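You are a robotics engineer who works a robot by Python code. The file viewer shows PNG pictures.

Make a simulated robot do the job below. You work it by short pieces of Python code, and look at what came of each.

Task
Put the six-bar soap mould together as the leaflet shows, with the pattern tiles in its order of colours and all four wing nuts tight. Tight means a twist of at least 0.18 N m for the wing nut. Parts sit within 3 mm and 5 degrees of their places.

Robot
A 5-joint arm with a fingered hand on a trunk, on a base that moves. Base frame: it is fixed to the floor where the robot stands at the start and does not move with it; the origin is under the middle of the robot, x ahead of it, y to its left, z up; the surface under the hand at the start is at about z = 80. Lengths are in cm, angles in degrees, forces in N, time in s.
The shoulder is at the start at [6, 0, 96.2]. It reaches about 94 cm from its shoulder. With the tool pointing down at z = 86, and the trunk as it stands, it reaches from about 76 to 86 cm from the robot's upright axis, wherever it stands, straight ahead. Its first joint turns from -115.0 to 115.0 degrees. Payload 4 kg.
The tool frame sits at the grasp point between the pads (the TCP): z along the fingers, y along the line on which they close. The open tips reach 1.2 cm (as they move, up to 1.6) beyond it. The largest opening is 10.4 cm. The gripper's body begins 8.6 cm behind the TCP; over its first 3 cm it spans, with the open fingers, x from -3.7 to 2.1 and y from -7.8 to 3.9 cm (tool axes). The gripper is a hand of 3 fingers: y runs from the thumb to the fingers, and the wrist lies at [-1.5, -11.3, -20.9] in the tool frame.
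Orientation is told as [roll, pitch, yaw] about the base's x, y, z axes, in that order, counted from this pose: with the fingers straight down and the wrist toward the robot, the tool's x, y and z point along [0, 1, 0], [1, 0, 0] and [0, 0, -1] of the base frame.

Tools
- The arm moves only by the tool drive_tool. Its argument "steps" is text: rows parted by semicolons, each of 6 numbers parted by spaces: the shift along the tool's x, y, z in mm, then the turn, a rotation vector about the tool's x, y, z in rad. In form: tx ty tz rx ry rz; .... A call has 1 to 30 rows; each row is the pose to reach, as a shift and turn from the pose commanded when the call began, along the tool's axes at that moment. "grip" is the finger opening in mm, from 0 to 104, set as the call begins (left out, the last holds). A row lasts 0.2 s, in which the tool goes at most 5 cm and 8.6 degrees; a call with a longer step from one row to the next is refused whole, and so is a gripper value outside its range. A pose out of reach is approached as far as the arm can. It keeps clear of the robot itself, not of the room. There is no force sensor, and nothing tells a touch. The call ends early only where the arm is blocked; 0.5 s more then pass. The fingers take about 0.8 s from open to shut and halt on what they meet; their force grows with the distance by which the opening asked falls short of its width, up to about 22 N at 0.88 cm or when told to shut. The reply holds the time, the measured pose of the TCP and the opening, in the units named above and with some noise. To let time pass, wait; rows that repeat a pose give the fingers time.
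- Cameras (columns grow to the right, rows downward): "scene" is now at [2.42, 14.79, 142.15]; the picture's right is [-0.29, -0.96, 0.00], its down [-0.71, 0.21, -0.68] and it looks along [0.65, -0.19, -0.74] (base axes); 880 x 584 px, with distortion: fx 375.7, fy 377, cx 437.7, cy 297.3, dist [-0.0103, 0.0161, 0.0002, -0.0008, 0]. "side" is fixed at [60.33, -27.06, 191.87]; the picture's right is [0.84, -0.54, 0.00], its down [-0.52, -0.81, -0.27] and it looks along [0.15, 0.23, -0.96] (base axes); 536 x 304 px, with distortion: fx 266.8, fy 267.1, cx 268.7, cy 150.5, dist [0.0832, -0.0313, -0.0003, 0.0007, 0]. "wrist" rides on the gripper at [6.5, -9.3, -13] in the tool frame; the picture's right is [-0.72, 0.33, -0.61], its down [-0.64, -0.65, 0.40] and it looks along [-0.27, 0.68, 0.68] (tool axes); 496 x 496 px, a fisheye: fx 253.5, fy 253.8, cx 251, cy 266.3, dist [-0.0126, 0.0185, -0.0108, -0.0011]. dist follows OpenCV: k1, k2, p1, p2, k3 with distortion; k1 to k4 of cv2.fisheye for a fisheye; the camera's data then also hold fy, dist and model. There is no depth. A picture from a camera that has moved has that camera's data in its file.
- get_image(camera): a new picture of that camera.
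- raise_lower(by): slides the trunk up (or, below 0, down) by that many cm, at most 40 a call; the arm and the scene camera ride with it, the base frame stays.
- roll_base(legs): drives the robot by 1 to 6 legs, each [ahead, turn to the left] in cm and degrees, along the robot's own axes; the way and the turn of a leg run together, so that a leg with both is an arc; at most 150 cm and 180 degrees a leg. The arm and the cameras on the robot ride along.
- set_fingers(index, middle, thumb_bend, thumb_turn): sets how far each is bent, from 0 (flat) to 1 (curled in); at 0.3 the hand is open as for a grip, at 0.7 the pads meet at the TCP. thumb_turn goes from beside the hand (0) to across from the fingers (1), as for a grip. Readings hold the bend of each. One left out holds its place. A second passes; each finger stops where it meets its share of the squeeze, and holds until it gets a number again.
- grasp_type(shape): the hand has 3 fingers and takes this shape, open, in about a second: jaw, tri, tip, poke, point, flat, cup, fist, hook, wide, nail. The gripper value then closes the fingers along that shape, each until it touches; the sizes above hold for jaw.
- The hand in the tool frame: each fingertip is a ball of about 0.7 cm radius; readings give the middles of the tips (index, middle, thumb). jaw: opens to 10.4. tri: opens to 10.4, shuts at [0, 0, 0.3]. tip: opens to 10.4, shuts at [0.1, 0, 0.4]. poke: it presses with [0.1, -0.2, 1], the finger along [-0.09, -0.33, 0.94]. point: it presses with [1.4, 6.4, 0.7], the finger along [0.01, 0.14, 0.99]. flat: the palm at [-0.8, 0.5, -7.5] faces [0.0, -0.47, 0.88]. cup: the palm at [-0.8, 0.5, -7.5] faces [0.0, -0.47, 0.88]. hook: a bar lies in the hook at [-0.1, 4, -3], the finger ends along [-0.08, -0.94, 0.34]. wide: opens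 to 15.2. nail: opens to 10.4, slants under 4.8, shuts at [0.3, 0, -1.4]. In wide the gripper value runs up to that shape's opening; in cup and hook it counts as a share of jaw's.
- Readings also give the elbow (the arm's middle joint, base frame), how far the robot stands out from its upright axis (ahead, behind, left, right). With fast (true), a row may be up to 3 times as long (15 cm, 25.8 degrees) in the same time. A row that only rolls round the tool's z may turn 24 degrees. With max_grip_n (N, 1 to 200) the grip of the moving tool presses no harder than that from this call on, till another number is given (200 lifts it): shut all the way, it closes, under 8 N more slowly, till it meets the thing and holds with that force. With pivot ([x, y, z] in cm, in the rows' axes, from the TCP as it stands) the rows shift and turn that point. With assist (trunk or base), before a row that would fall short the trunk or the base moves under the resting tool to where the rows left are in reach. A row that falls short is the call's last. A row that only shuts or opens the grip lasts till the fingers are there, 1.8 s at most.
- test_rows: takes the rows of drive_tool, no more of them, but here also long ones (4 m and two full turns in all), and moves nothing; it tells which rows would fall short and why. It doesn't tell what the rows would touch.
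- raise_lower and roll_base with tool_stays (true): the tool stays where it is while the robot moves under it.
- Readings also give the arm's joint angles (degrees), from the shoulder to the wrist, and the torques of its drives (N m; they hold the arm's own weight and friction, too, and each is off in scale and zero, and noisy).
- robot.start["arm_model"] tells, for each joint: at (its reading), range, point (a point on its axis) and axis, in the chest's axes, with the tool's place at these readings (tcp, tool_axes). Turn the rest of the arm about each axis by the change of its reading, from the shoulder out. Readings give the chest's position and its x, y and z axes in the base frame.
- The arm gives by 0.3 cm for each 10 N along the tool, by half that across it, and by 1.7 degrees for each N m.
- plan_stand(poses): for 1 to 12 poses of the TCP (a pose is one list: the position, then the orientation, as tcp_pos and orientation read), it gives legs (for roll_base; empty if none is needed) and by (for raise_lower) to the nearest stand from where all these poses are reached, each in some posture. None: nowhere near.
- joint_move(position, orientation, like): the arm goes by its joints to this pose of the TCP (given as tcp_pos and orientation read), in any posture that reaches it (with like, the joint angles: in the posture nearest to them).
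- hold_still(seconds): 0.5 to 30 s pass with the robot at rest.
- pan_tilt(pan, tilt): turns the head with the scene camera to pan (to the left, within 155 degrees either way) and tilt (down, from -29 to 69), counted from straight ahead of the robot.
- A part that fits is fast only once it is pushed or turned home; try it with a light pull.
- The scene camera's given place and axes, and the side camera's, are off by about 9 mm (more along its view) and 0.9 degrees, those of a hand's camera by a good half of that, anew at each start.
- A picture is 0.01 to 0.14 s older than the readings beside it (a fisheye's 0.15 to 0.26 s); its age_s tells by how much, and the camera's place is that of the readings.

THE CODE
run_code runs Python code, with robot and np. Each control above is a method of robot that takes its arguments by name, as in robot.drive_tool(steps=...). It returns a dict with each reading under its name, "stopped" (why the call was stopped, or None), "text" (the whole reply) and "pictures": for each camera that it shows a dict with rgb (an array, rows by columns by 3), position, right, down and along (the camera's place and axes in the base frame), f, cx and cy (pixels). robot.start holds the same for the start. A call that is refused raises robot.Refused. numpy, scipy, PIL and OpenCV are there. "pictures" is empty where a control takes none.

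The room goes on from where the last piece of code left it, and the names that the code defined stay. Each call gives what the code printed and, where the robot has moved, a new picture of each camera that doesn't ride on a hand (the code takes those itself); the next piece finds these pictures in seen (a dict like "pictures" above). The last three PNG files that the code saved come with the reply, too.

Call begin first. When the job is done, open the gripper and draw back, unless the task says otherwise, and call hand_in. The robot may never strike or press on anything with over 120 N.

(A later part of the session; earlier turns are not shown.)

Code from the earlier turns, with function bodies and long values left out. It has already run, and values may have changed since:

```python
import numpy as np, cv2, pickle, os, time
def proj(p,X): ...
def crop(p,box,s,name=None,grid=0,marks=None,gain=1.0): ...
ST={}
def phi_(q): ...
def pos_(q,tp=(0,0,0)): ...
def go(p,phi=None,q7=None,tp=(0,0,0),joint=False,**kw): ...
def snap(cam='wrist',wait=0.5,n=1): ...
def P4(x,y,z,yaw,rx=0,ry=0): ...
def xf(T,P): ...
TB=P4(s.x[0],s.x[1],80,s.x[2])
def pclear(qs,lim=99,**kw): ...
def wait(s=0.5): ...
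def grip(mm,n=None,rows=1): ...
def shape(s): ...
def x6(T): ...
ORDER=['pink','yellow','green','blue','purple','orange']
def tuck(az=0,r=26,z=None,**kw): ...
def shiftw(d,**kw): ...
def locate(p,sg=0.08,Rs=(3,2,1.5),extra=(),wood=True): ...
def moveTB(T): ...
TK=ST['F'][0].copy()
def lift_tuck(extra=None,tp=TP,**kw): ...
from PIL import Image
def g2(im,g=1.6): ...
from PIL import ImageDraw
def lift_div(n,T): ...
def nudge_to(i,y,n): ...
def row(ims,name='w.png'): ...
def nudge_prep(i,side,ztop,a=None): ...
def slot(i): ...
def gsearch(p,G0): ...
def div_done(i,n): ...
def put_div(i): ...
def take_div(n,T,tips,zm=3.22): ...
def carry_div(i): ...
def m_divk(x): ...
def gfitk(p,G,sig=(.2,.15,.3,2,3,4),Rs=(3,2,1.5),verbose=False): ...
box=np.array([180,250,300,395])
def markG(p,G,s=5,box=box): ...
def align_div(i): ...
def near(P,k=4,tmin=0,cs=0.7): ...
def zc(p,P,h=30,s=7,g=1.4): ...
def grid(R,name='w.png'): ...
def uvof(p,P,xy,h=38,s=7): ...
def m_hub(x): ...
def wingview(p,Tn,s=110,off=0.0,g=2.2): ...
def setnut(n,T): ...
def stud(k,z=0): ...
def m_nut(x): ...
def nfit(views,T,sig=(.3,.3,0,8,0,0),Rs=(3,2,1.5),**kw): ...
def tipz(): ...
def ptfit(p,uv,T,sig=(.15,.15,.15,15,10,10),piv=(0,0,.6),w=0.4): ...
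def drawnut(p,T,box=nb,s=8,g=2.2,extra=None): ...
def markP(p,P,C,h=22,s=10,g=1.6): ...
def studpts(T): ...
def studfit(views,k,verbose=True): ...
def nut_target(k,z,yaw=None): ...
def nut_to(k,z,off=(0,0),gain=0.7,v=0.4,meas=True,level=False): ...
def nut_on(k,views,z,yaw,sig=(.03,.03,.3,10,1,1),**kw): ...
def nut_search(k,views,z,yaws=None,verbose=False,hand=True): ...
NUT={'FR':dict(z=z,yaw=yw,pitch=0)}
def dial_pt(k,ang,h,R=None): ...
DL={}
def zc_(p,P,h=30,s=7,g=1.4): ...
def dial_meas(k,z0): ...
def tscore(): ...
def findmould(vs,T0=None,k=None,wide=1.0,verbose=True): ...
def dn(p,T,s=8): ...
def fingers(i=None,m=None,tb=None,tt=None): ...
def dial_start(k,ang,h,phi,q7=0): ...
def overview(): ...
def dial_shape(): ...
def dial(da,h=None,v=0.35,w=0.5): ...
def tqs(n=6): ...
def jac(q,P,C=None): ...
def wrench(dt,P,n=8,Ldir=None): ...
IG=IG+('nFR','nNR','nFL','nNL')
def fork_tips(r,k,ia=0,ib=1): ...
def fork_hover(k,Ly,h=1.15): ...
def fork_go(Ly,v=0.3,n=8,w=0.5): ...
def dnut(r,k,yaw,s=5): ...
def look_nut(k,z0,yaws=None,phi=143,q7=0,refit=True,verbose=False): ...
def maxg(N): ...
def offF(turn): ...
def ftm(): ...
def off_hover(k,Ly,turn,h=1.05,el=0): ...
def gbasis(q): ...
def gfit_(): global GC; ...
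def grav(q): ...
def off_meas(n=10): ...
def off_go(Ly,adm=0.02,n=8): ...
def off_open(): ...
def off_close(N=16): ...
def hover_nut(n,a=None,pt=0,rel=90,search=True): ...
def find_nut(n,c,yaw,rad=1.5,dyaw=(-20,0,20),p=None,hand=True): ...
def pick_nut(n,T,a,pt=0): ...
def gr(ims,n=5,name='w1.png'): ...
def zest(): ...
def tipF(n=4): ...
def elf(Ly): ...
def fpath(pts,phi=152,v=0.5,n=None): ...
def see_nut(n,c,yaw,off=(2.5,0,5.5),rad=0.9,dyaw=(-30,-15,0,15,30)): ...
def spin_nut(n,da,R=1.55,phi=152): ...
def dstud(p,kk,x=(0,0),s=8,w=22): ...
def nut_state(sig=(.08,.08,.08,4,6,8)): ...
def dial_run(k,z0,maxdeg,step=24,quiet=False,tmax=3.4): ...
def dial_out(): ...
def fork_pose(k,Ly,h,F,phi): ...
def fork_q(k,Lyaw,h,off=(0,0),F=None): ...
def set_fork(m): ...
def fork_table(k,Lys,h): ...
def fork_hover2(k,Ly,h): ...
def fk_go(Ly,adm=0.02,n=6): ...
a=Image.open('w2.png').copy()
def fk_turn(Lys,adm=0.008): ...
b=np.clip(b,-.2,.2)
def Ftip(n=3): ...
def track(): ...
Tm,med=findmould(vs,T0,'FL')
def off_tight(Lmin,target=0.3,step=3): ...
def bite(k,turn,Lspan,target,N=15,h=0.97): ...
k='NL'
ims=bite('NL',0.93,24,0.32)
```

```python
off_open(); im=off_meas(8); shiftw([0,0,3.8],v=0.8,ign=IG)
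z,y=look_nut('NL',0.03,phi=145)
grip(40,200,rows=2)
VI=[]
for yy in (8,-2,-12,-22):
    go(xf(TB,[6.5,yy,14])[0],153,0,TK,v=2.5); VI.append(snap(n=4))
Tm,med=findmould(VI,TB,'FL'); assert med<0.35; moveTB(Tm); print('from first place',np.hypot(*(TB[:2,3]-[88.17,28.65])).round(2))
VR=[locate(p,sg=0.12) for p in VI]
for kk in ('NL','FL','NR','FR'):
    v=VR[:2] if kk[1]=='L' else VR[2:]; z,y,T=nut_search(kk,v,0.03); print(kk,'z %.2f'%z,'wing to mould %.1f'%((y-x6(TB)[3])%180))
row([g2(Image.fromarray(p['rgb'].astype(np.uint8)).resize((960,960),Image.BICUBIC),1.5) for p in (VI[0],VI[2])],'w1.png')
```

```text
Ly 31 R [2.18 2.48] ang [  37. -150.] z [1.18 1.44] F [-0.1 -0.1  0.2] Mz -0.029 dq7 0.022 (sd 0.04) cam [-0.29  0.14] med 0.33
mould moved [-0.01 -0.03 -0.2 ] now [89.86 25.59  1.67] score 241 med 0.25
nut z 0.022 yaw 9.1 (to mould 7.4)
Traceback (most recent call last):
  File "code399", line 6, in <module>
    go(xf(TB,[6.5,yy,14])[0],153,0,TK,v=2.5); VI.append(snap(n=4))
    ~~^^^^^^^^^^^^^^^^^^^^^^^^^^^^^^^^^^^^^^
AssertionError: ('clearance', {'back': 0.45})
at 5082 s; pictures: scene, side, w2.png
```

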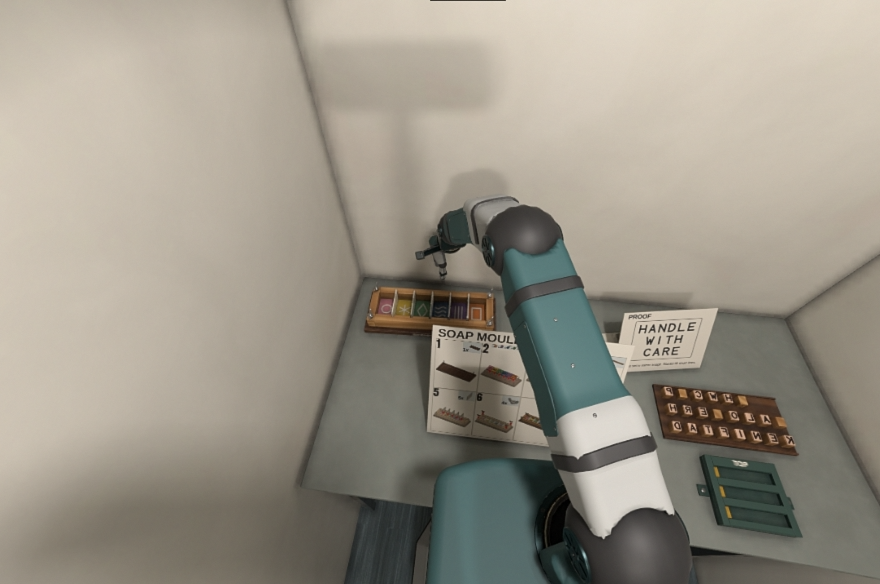

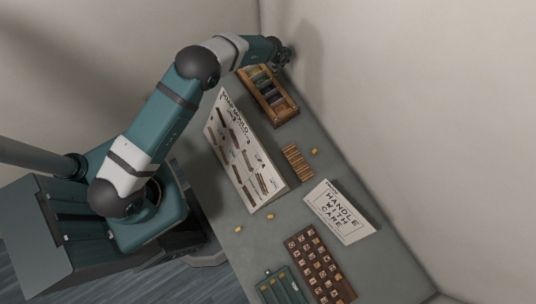

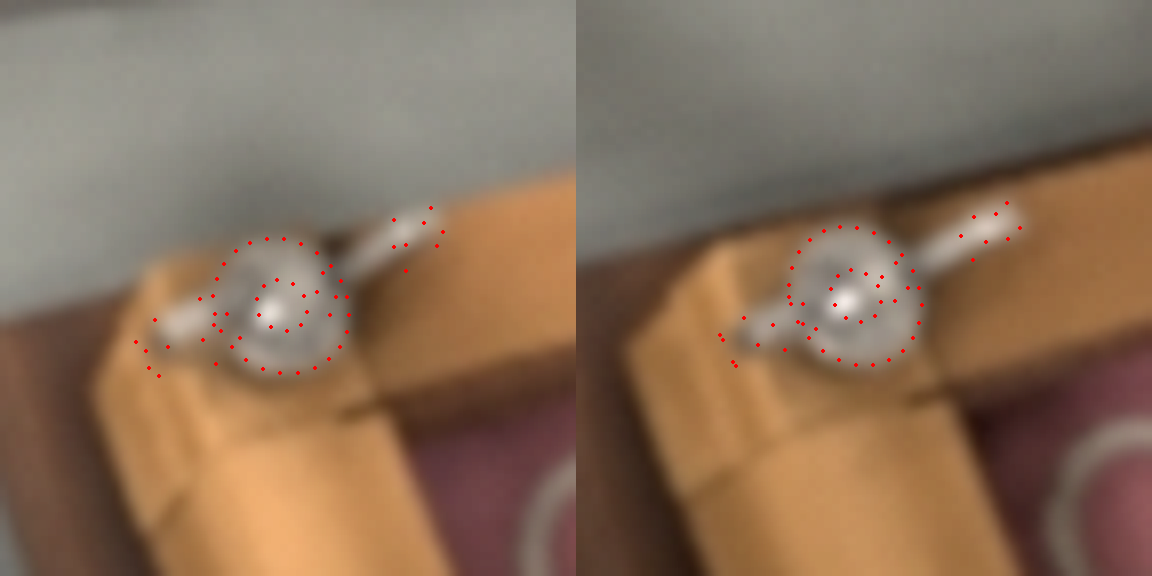

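```python
shiftw([-2.5,0,0],v=1.5) if False else None
P=pos_(ST['qc'],TK); print(len(VI),P,pclear([ST['qc']],4))
go(P+[-2.5,0,0],153,0,TK,v=1.5)
for yy in (-12,-22):
    go(xf(TB,[3.5,yy,14])[0],153,0,TK,v=2.5); VI.append(snap(n=4))
Tm,med=findmould(VI,TB,'FL'); assert med<0.35; moveTB(Tm); print('from first place',np.hypot(*(TB[:2,3]-[88.17,28.65])).round(2))
VR=[locate(p,sg=0.12) for p in VI]
for kk in ('NL','FL','NR','FR'):
    v=VR[:2] if kk[1]=='L' else VR[-2:]; z,y,T=nut_search(kk,v,0.03); print(kk,'z %.2f'%z,'wing to mould %.1f'%((y-x6(TB)[3])%180))
row([g2(Image.fromarray(p['rgb'].astype(np.uint8)).resize((960,960),Image.BICUBIC),1.5) for p in (VI[0],VI[-2])],'w1.png')
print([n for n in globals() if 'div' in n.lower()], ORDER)
```

```text
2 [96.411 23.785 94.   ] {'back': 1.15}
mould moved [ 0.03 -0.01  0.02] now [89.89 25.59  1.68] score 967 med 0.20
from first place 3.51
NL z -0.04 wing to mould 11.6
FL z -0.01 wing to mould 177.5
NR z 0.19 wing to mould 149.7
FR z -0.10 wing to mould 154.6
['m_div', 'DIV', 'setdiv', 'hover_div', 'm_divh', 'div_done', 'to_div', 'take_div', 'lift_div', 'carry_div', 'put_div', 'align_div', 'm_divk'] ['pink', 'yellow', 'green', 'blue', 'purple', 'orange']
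at 5087 s; pictures: scene, side, w1.png
```

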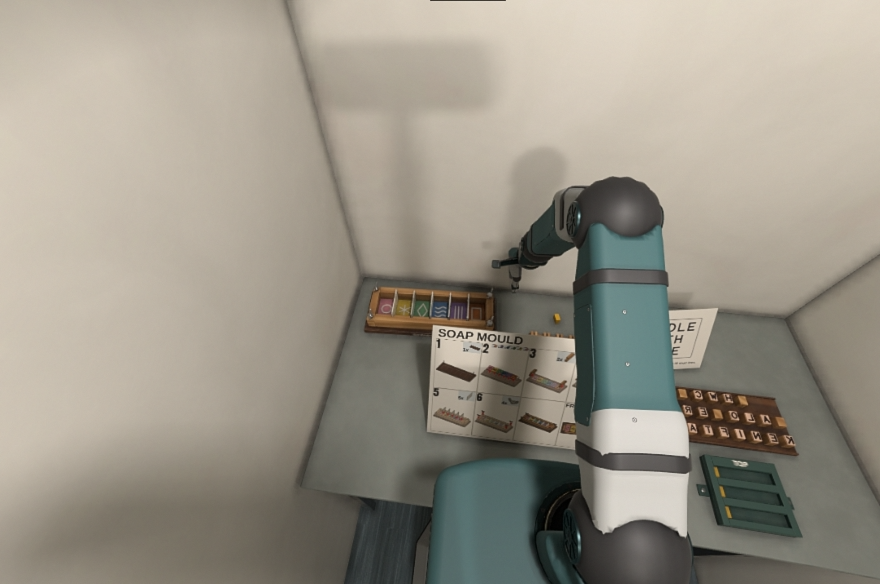

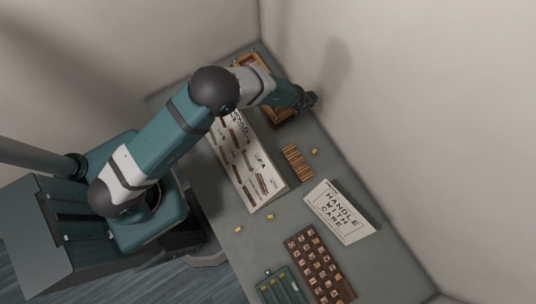

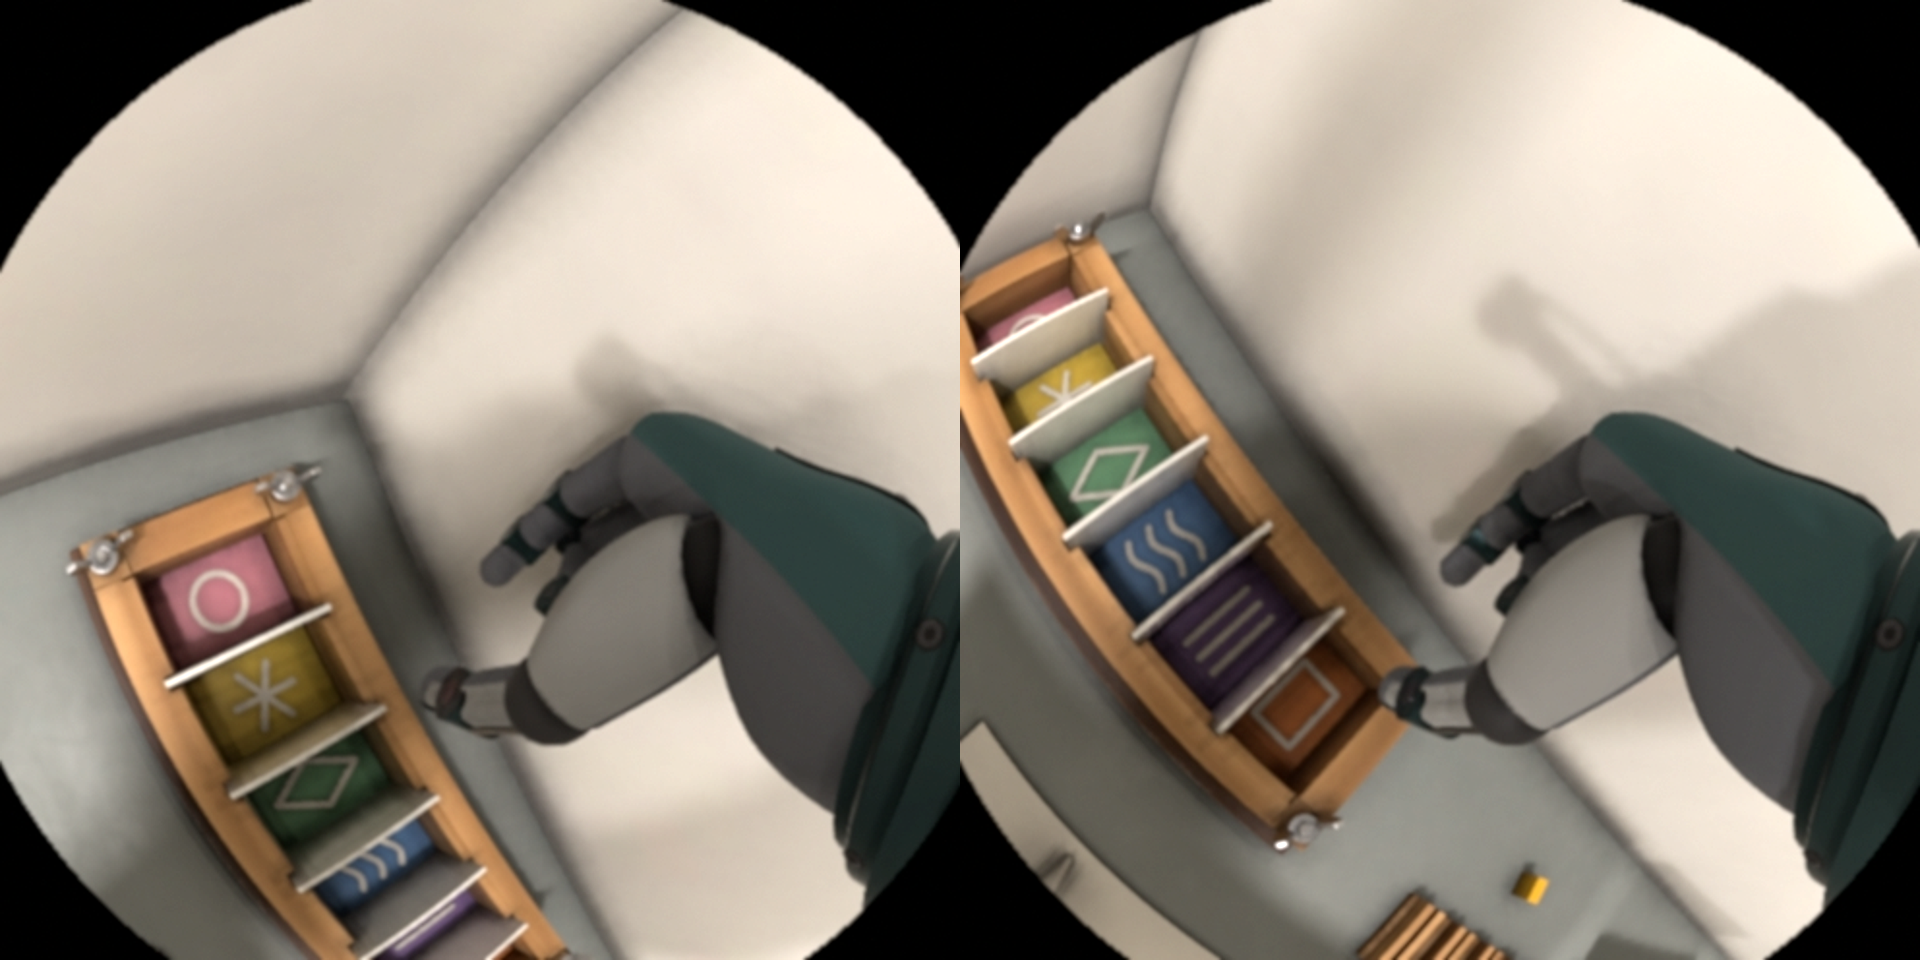

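```python
def ddiv(p,s=3):
    L=[]
    for i in range(5):
        T=TB@P4(0,10.6-5.3*i,0,0)
        L.append(xf(T,np.array([[x,0,7.25] for x in np.linspace(-4.15,4.15,7)])))
    U=proj(p,np.vstack(L)); box=np.r_[U.min(0)-15,U.max(0)+15].round().astype(int).clip(0,495); im=g2(crop(p,box,s),1.4); d=ImageDraw.Draw(im)
    for u,v in (U-box[:2]+.5)*s: d.ellipse([u-2,v-2,u+2,v+2],fill=(255,0,0))
    return im
row([ddiv(VR[0]),ddiv(VR[2]),ddiv(VR[3])],'w1.png')
grip(104,200,rows=2) if pclear([ST['qc']],6).get('back',9)>5.5 else None
go([88,5,100],152,0,TK,v=2.5); grip(104,200,rows=2); shape('jaw'); lift_tuck()
tuck(az=-35,r=40,z=122,v=3,w=5)
r=robot.get_image(camera='scene'); im=Image.fromarray(r['pictures']['scene']['rgb'].astype(np.uint8)); g2(im.crop((340,270,660,460)).resize((1600,950),Image.BICUBIC),1.3).save('w2.png')
```

```text
at 5100 s; pictures: scene, side, w1.png, w2.png
```

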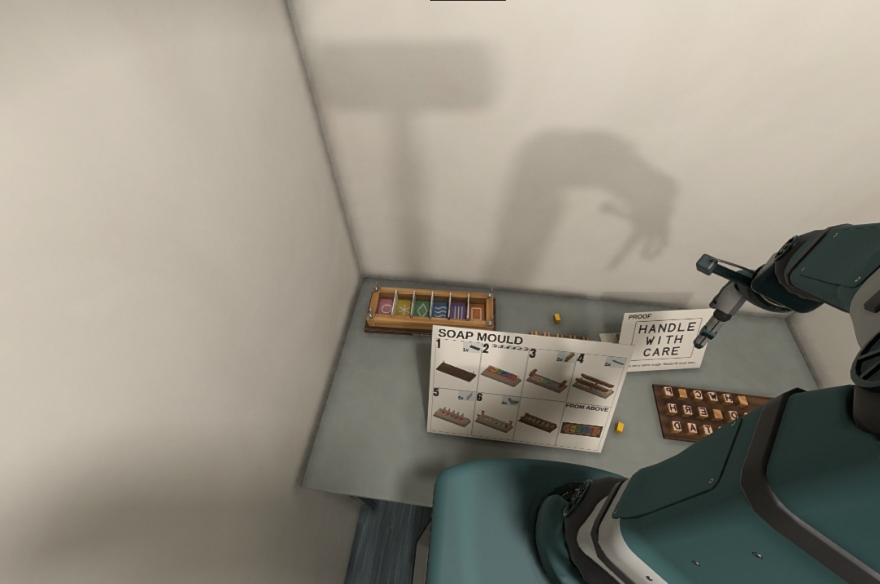

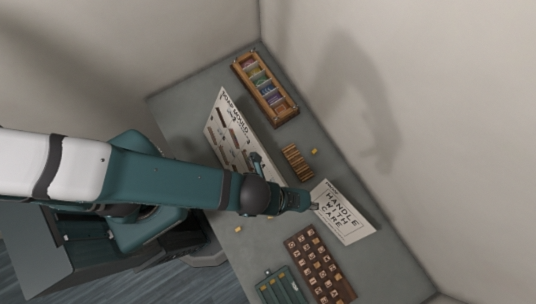

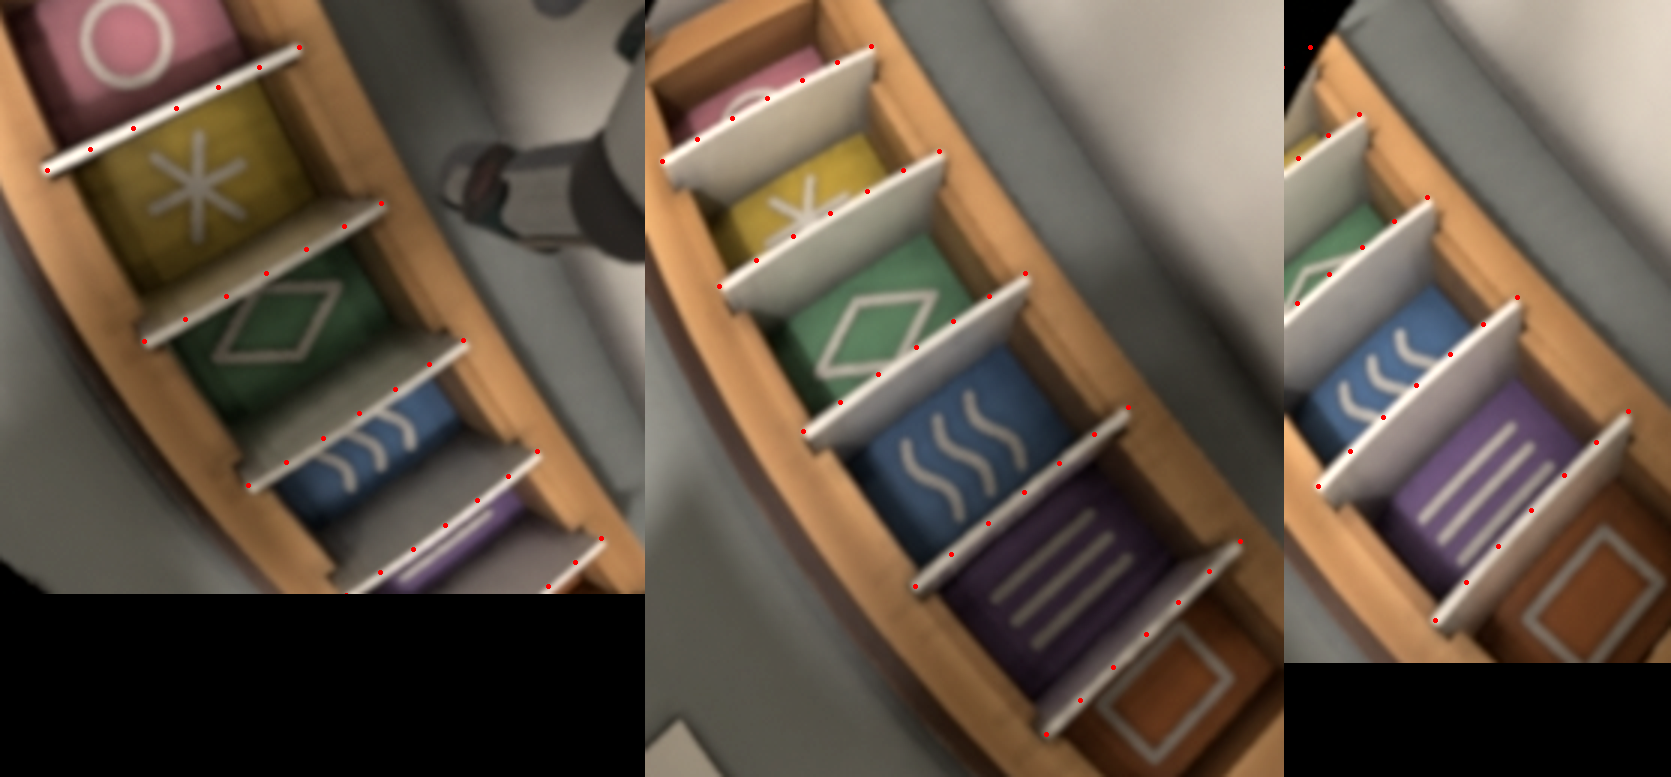

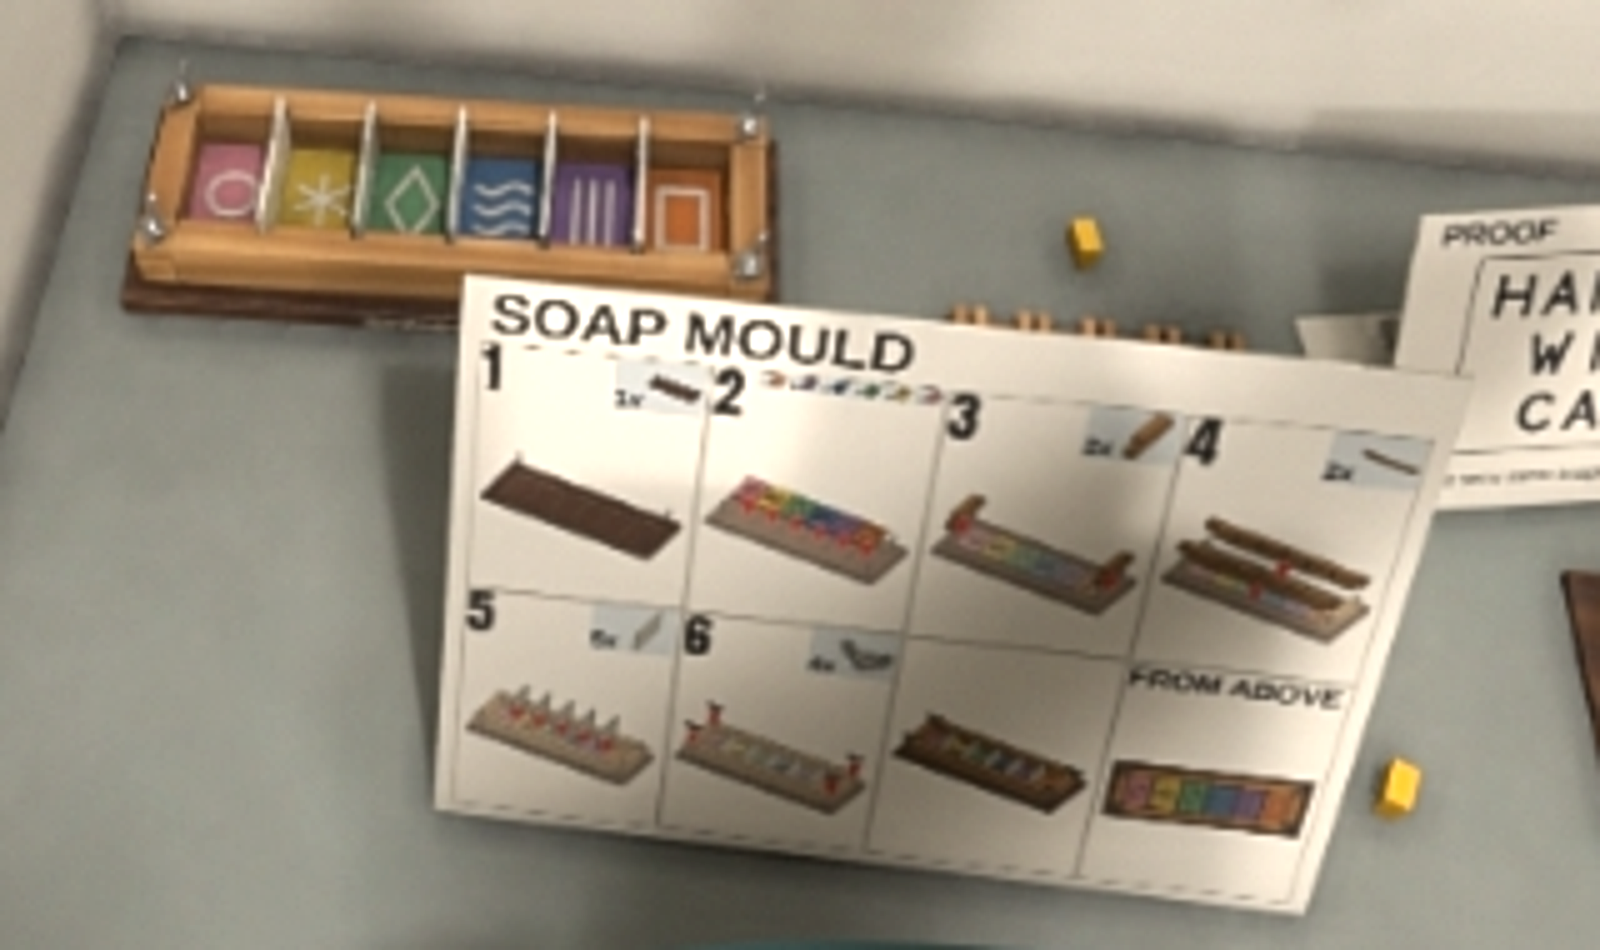

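```python
tuck(az=25,r=34,z=122,v=3,w=5); wait(1)
a=Image.fromarray(robot.start['pictures']['side']['rgb'].astype(np.uint8)); b=Image.fromarray(robot.get_image(camera='side')['pictures']['side']['rgb'].astype(np.uint8))
box=(140,30,400,304); row([x.crop(box).resize((910,959),Image.BICUBIC) for x in (a,b)],'w1.png'); print(ST['r']['tcp_pos'],ST['r']['finger_gap'],pclear([ST['qc']],10))
```

```text
Traceback (most recent call last):
  File "code402", line 1, in <module>
    tuck(az=25,r=34,z=122,v=3,w=5); wait(1)
    ~~~~^^^^^^^^^^^^^^^^^^^^^^^^^^
AssertionError: ('clearance', {'self': 0.53})
at 5100 s; pictures: none, as the robot has not moved
```

```python
try: tuck(az=-50,r=40,z=122,v=3,w=5)
except AssertionError as e: print('kept',e)
wait(1)
a=Image.fromarray(robot.start['pictures']['side']['rgb'].astype(np.uint8)); b=Image.fromarray(robot.get_image(camera='side')['pictures']['side']['rgb'].astype(np.uint8))
box=(140,30,400,304); row([x.crop(box).resize((910,959),Image.BICUBIC) for x in (a,b)],'w1.png'); print(ST['r']['tcp_pos'],ST['r']['finger_gap'],pclear([ST['qc']],10))
```

```text
[60.09, -32.03, 122.03] 9.78 {'self': 5.63}
at 5106 s; pictures: scene, side, w1.png
```

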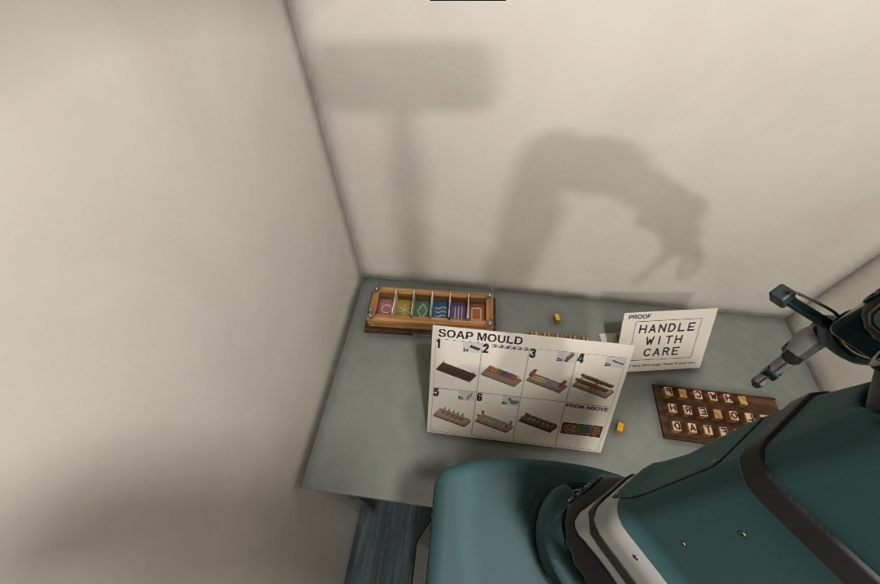

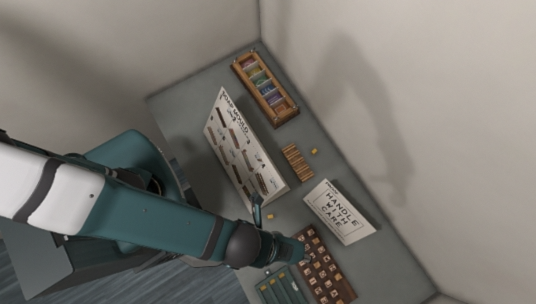

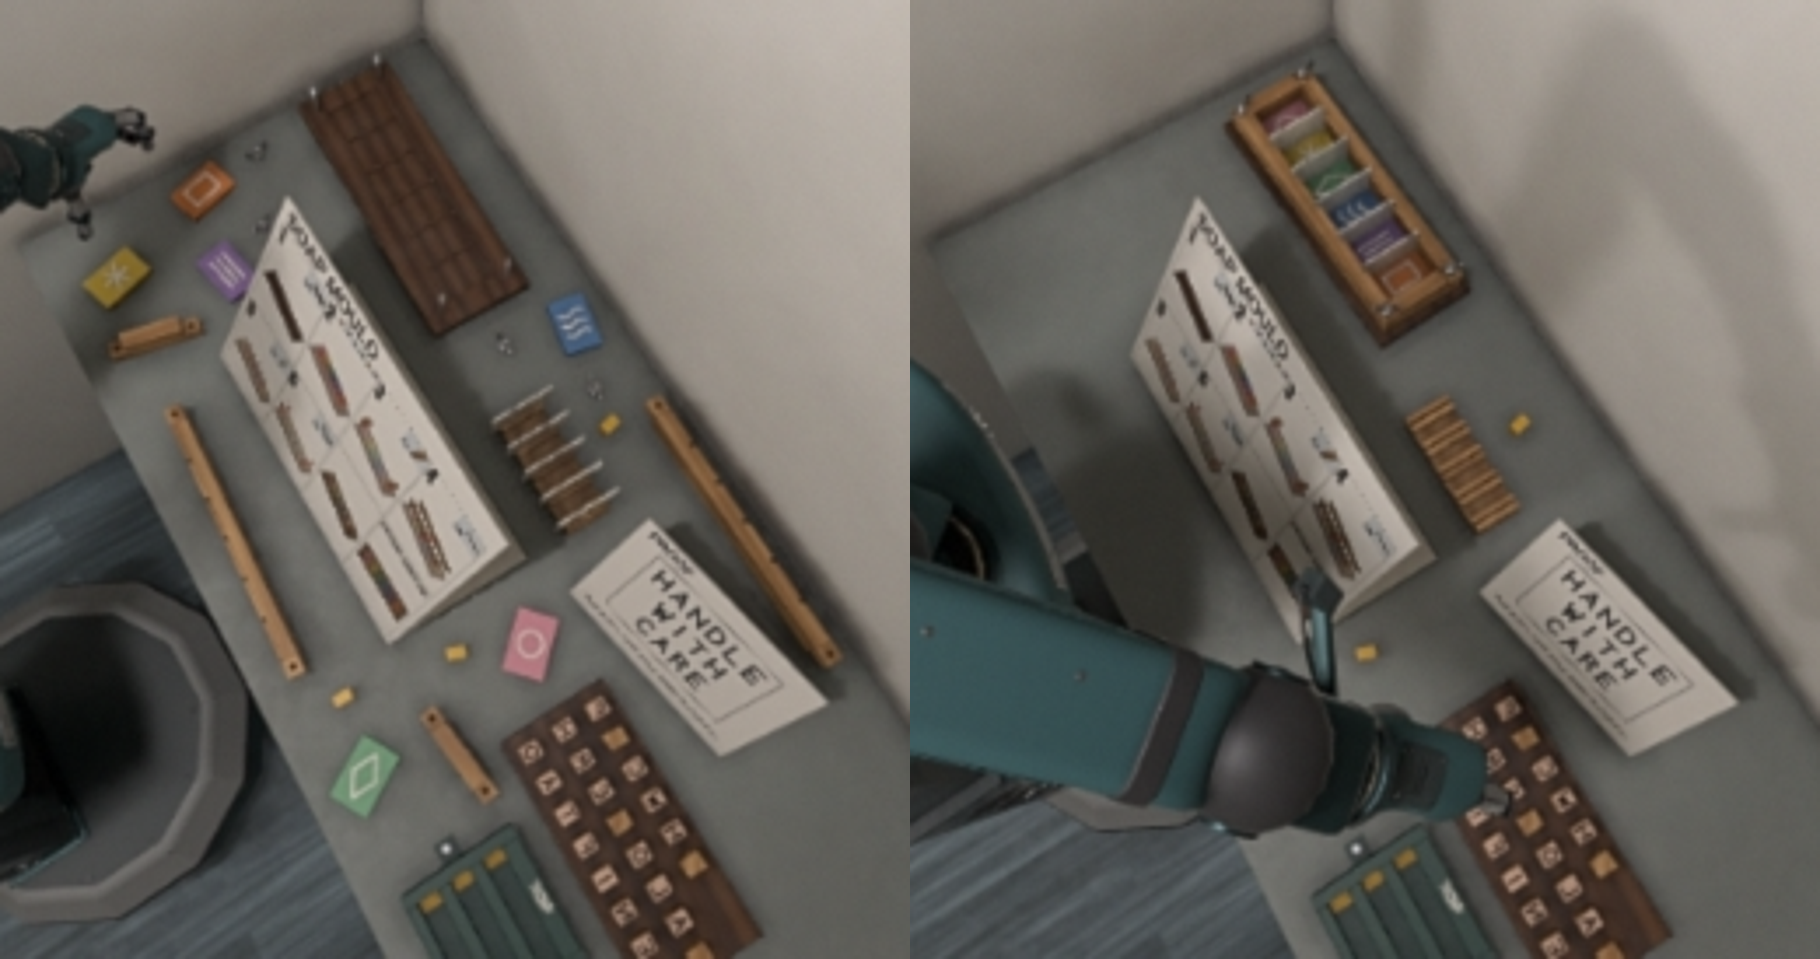

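```python
from PIL import Image
r = robot.hold_still(seconds=1.0)
print(r["text"][:600])
for cam in ["scene","side"]:
    p = robot.get_image(camera=cam)["pictures"][cam]
    im = Image.fromarray(np.asarray(p["rgb"]).astype(np.uint8))
    im = im.resize((im.width*2, im.height*2), Image.LANCZOS)
    im.save(f"final_{cam}.png")
```

```text
time_s: 5108.6
tcp_pos: [60.09, -32.03, 122.03]
orientation: [0.0, 9.0, -51.7]
finger_gap: 9.78
shape: jaw
bend: [0.33, 0.3, 0.33, 0.97]
fingertips: [[0.52, 5.42, 0.4], [-1.04, 5.82, 0.44], [-0.06, -5.99, 0.24]]
joint angles: [52.1, -3.5, 0.0, 131.3, 0.0, 24.3, 0.1]
joint torques: [-0.02, -9.59, -1.26, -7.75, 0.22, -0.47, 0.14]
elbow: [34.97, -3.01, 163.27]
trunk travel left (down, up): [-80.5, 18.5]
robot x, y, heading: [28.14, -1.45, 0.4]
stands out: [36.6, 28.6, 32.6, 38.2]
chest position: [28.04, -1.64, 129.23]
chest axes: [[1.0, 0.0074, 0.0], [-0.0074, 1.0, 0.0], [0.0, 0.0, 1.0]]
head pan
at 5111 s; pictures: scene, side, final_scene.png, final_side.png
```

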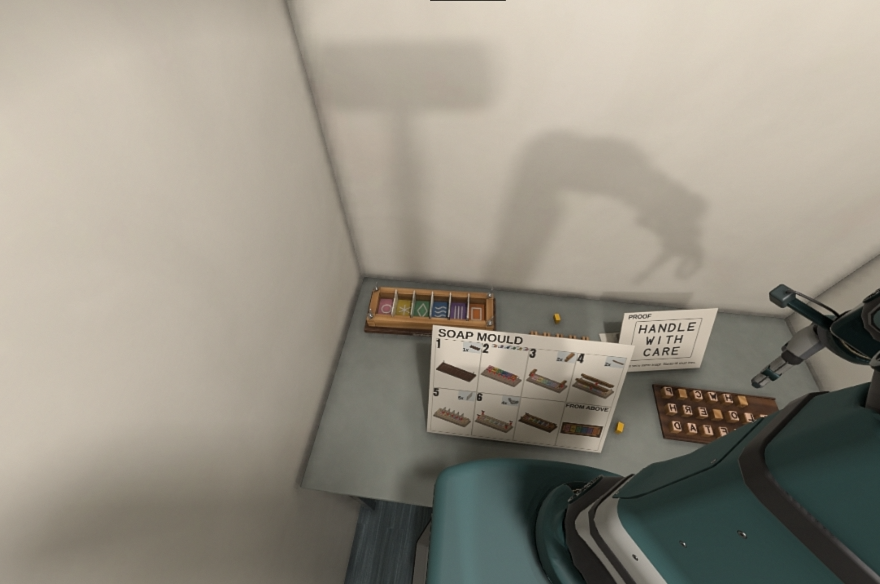

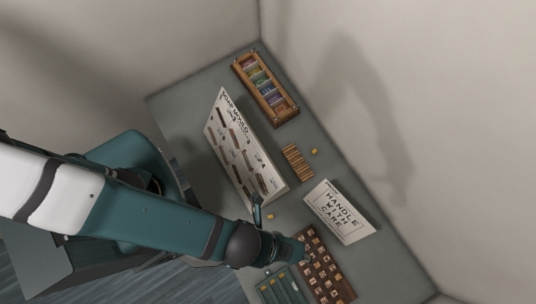

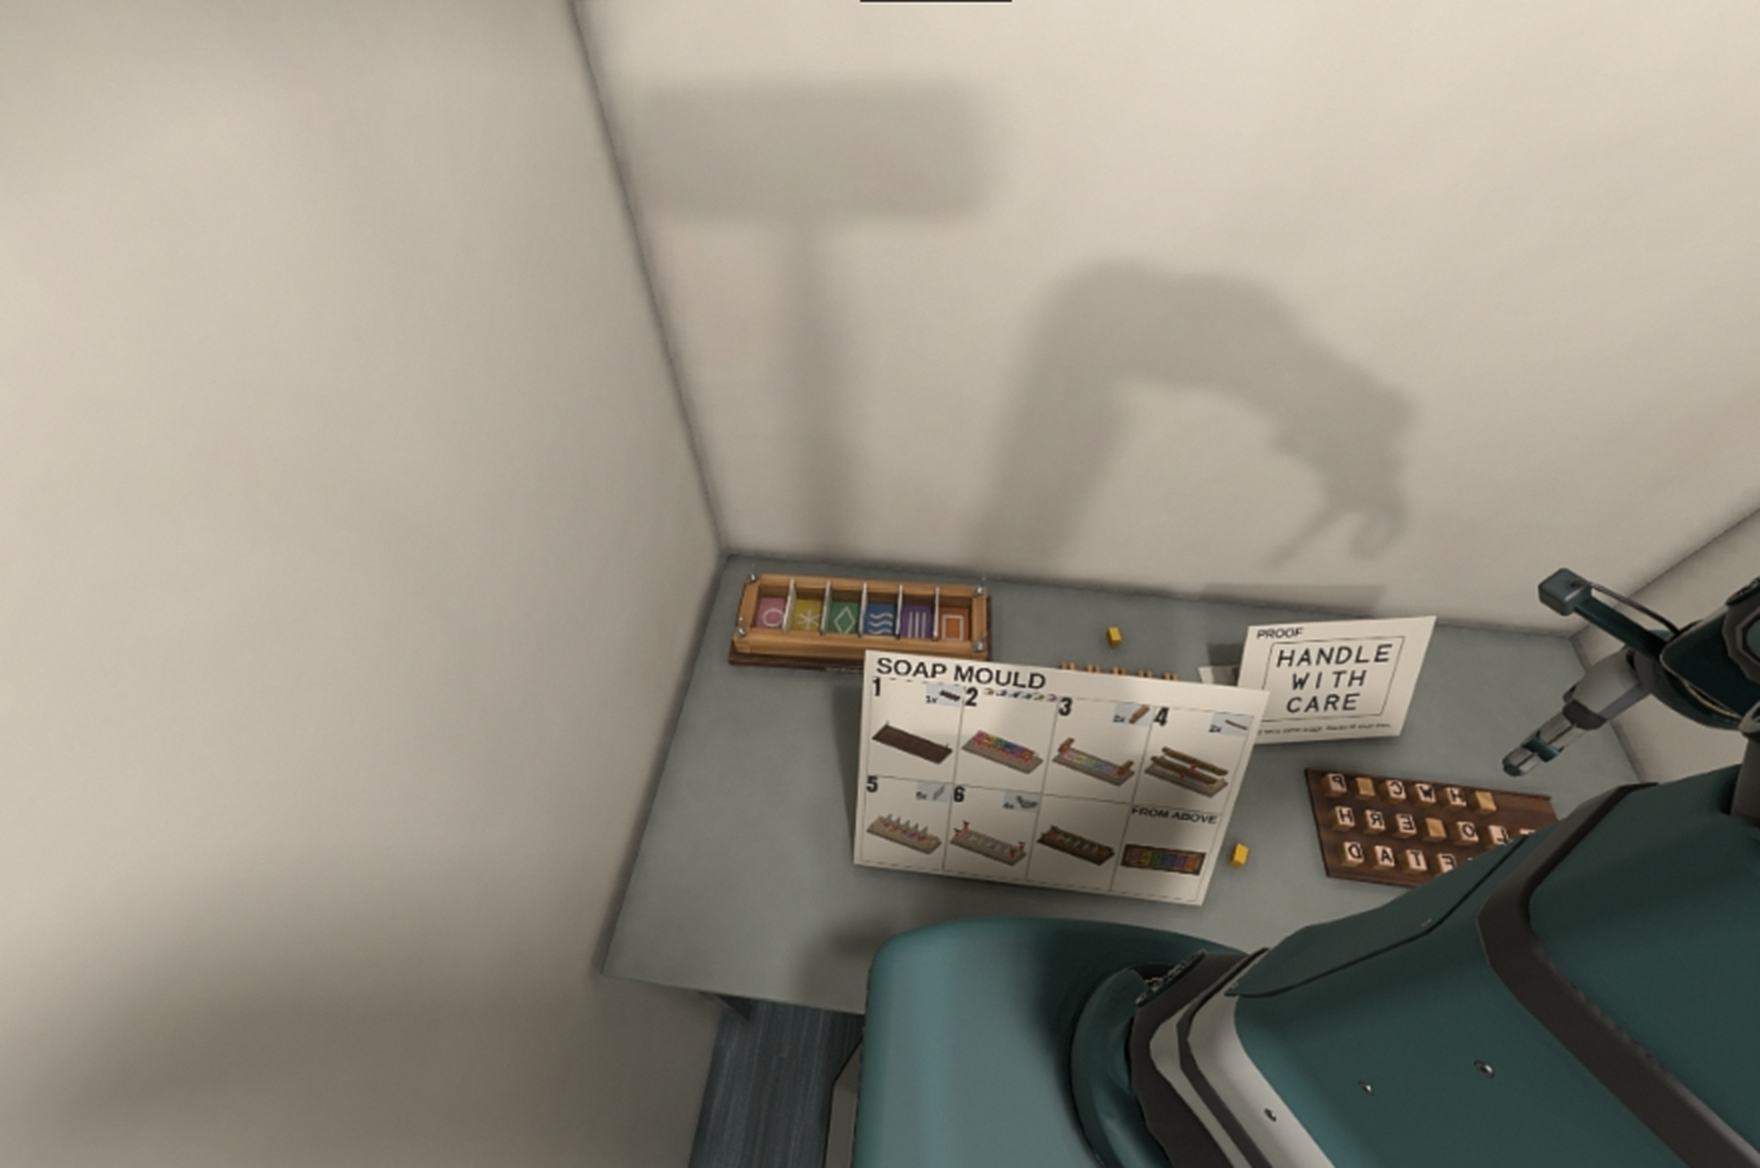

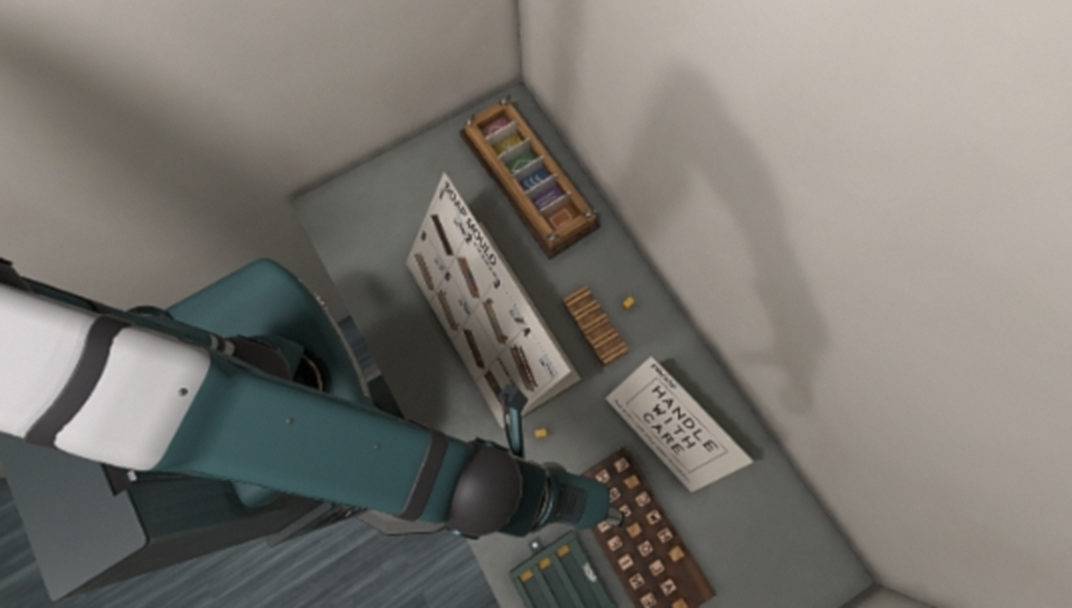

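Request:
hand_in()

```text
Handed in.
```

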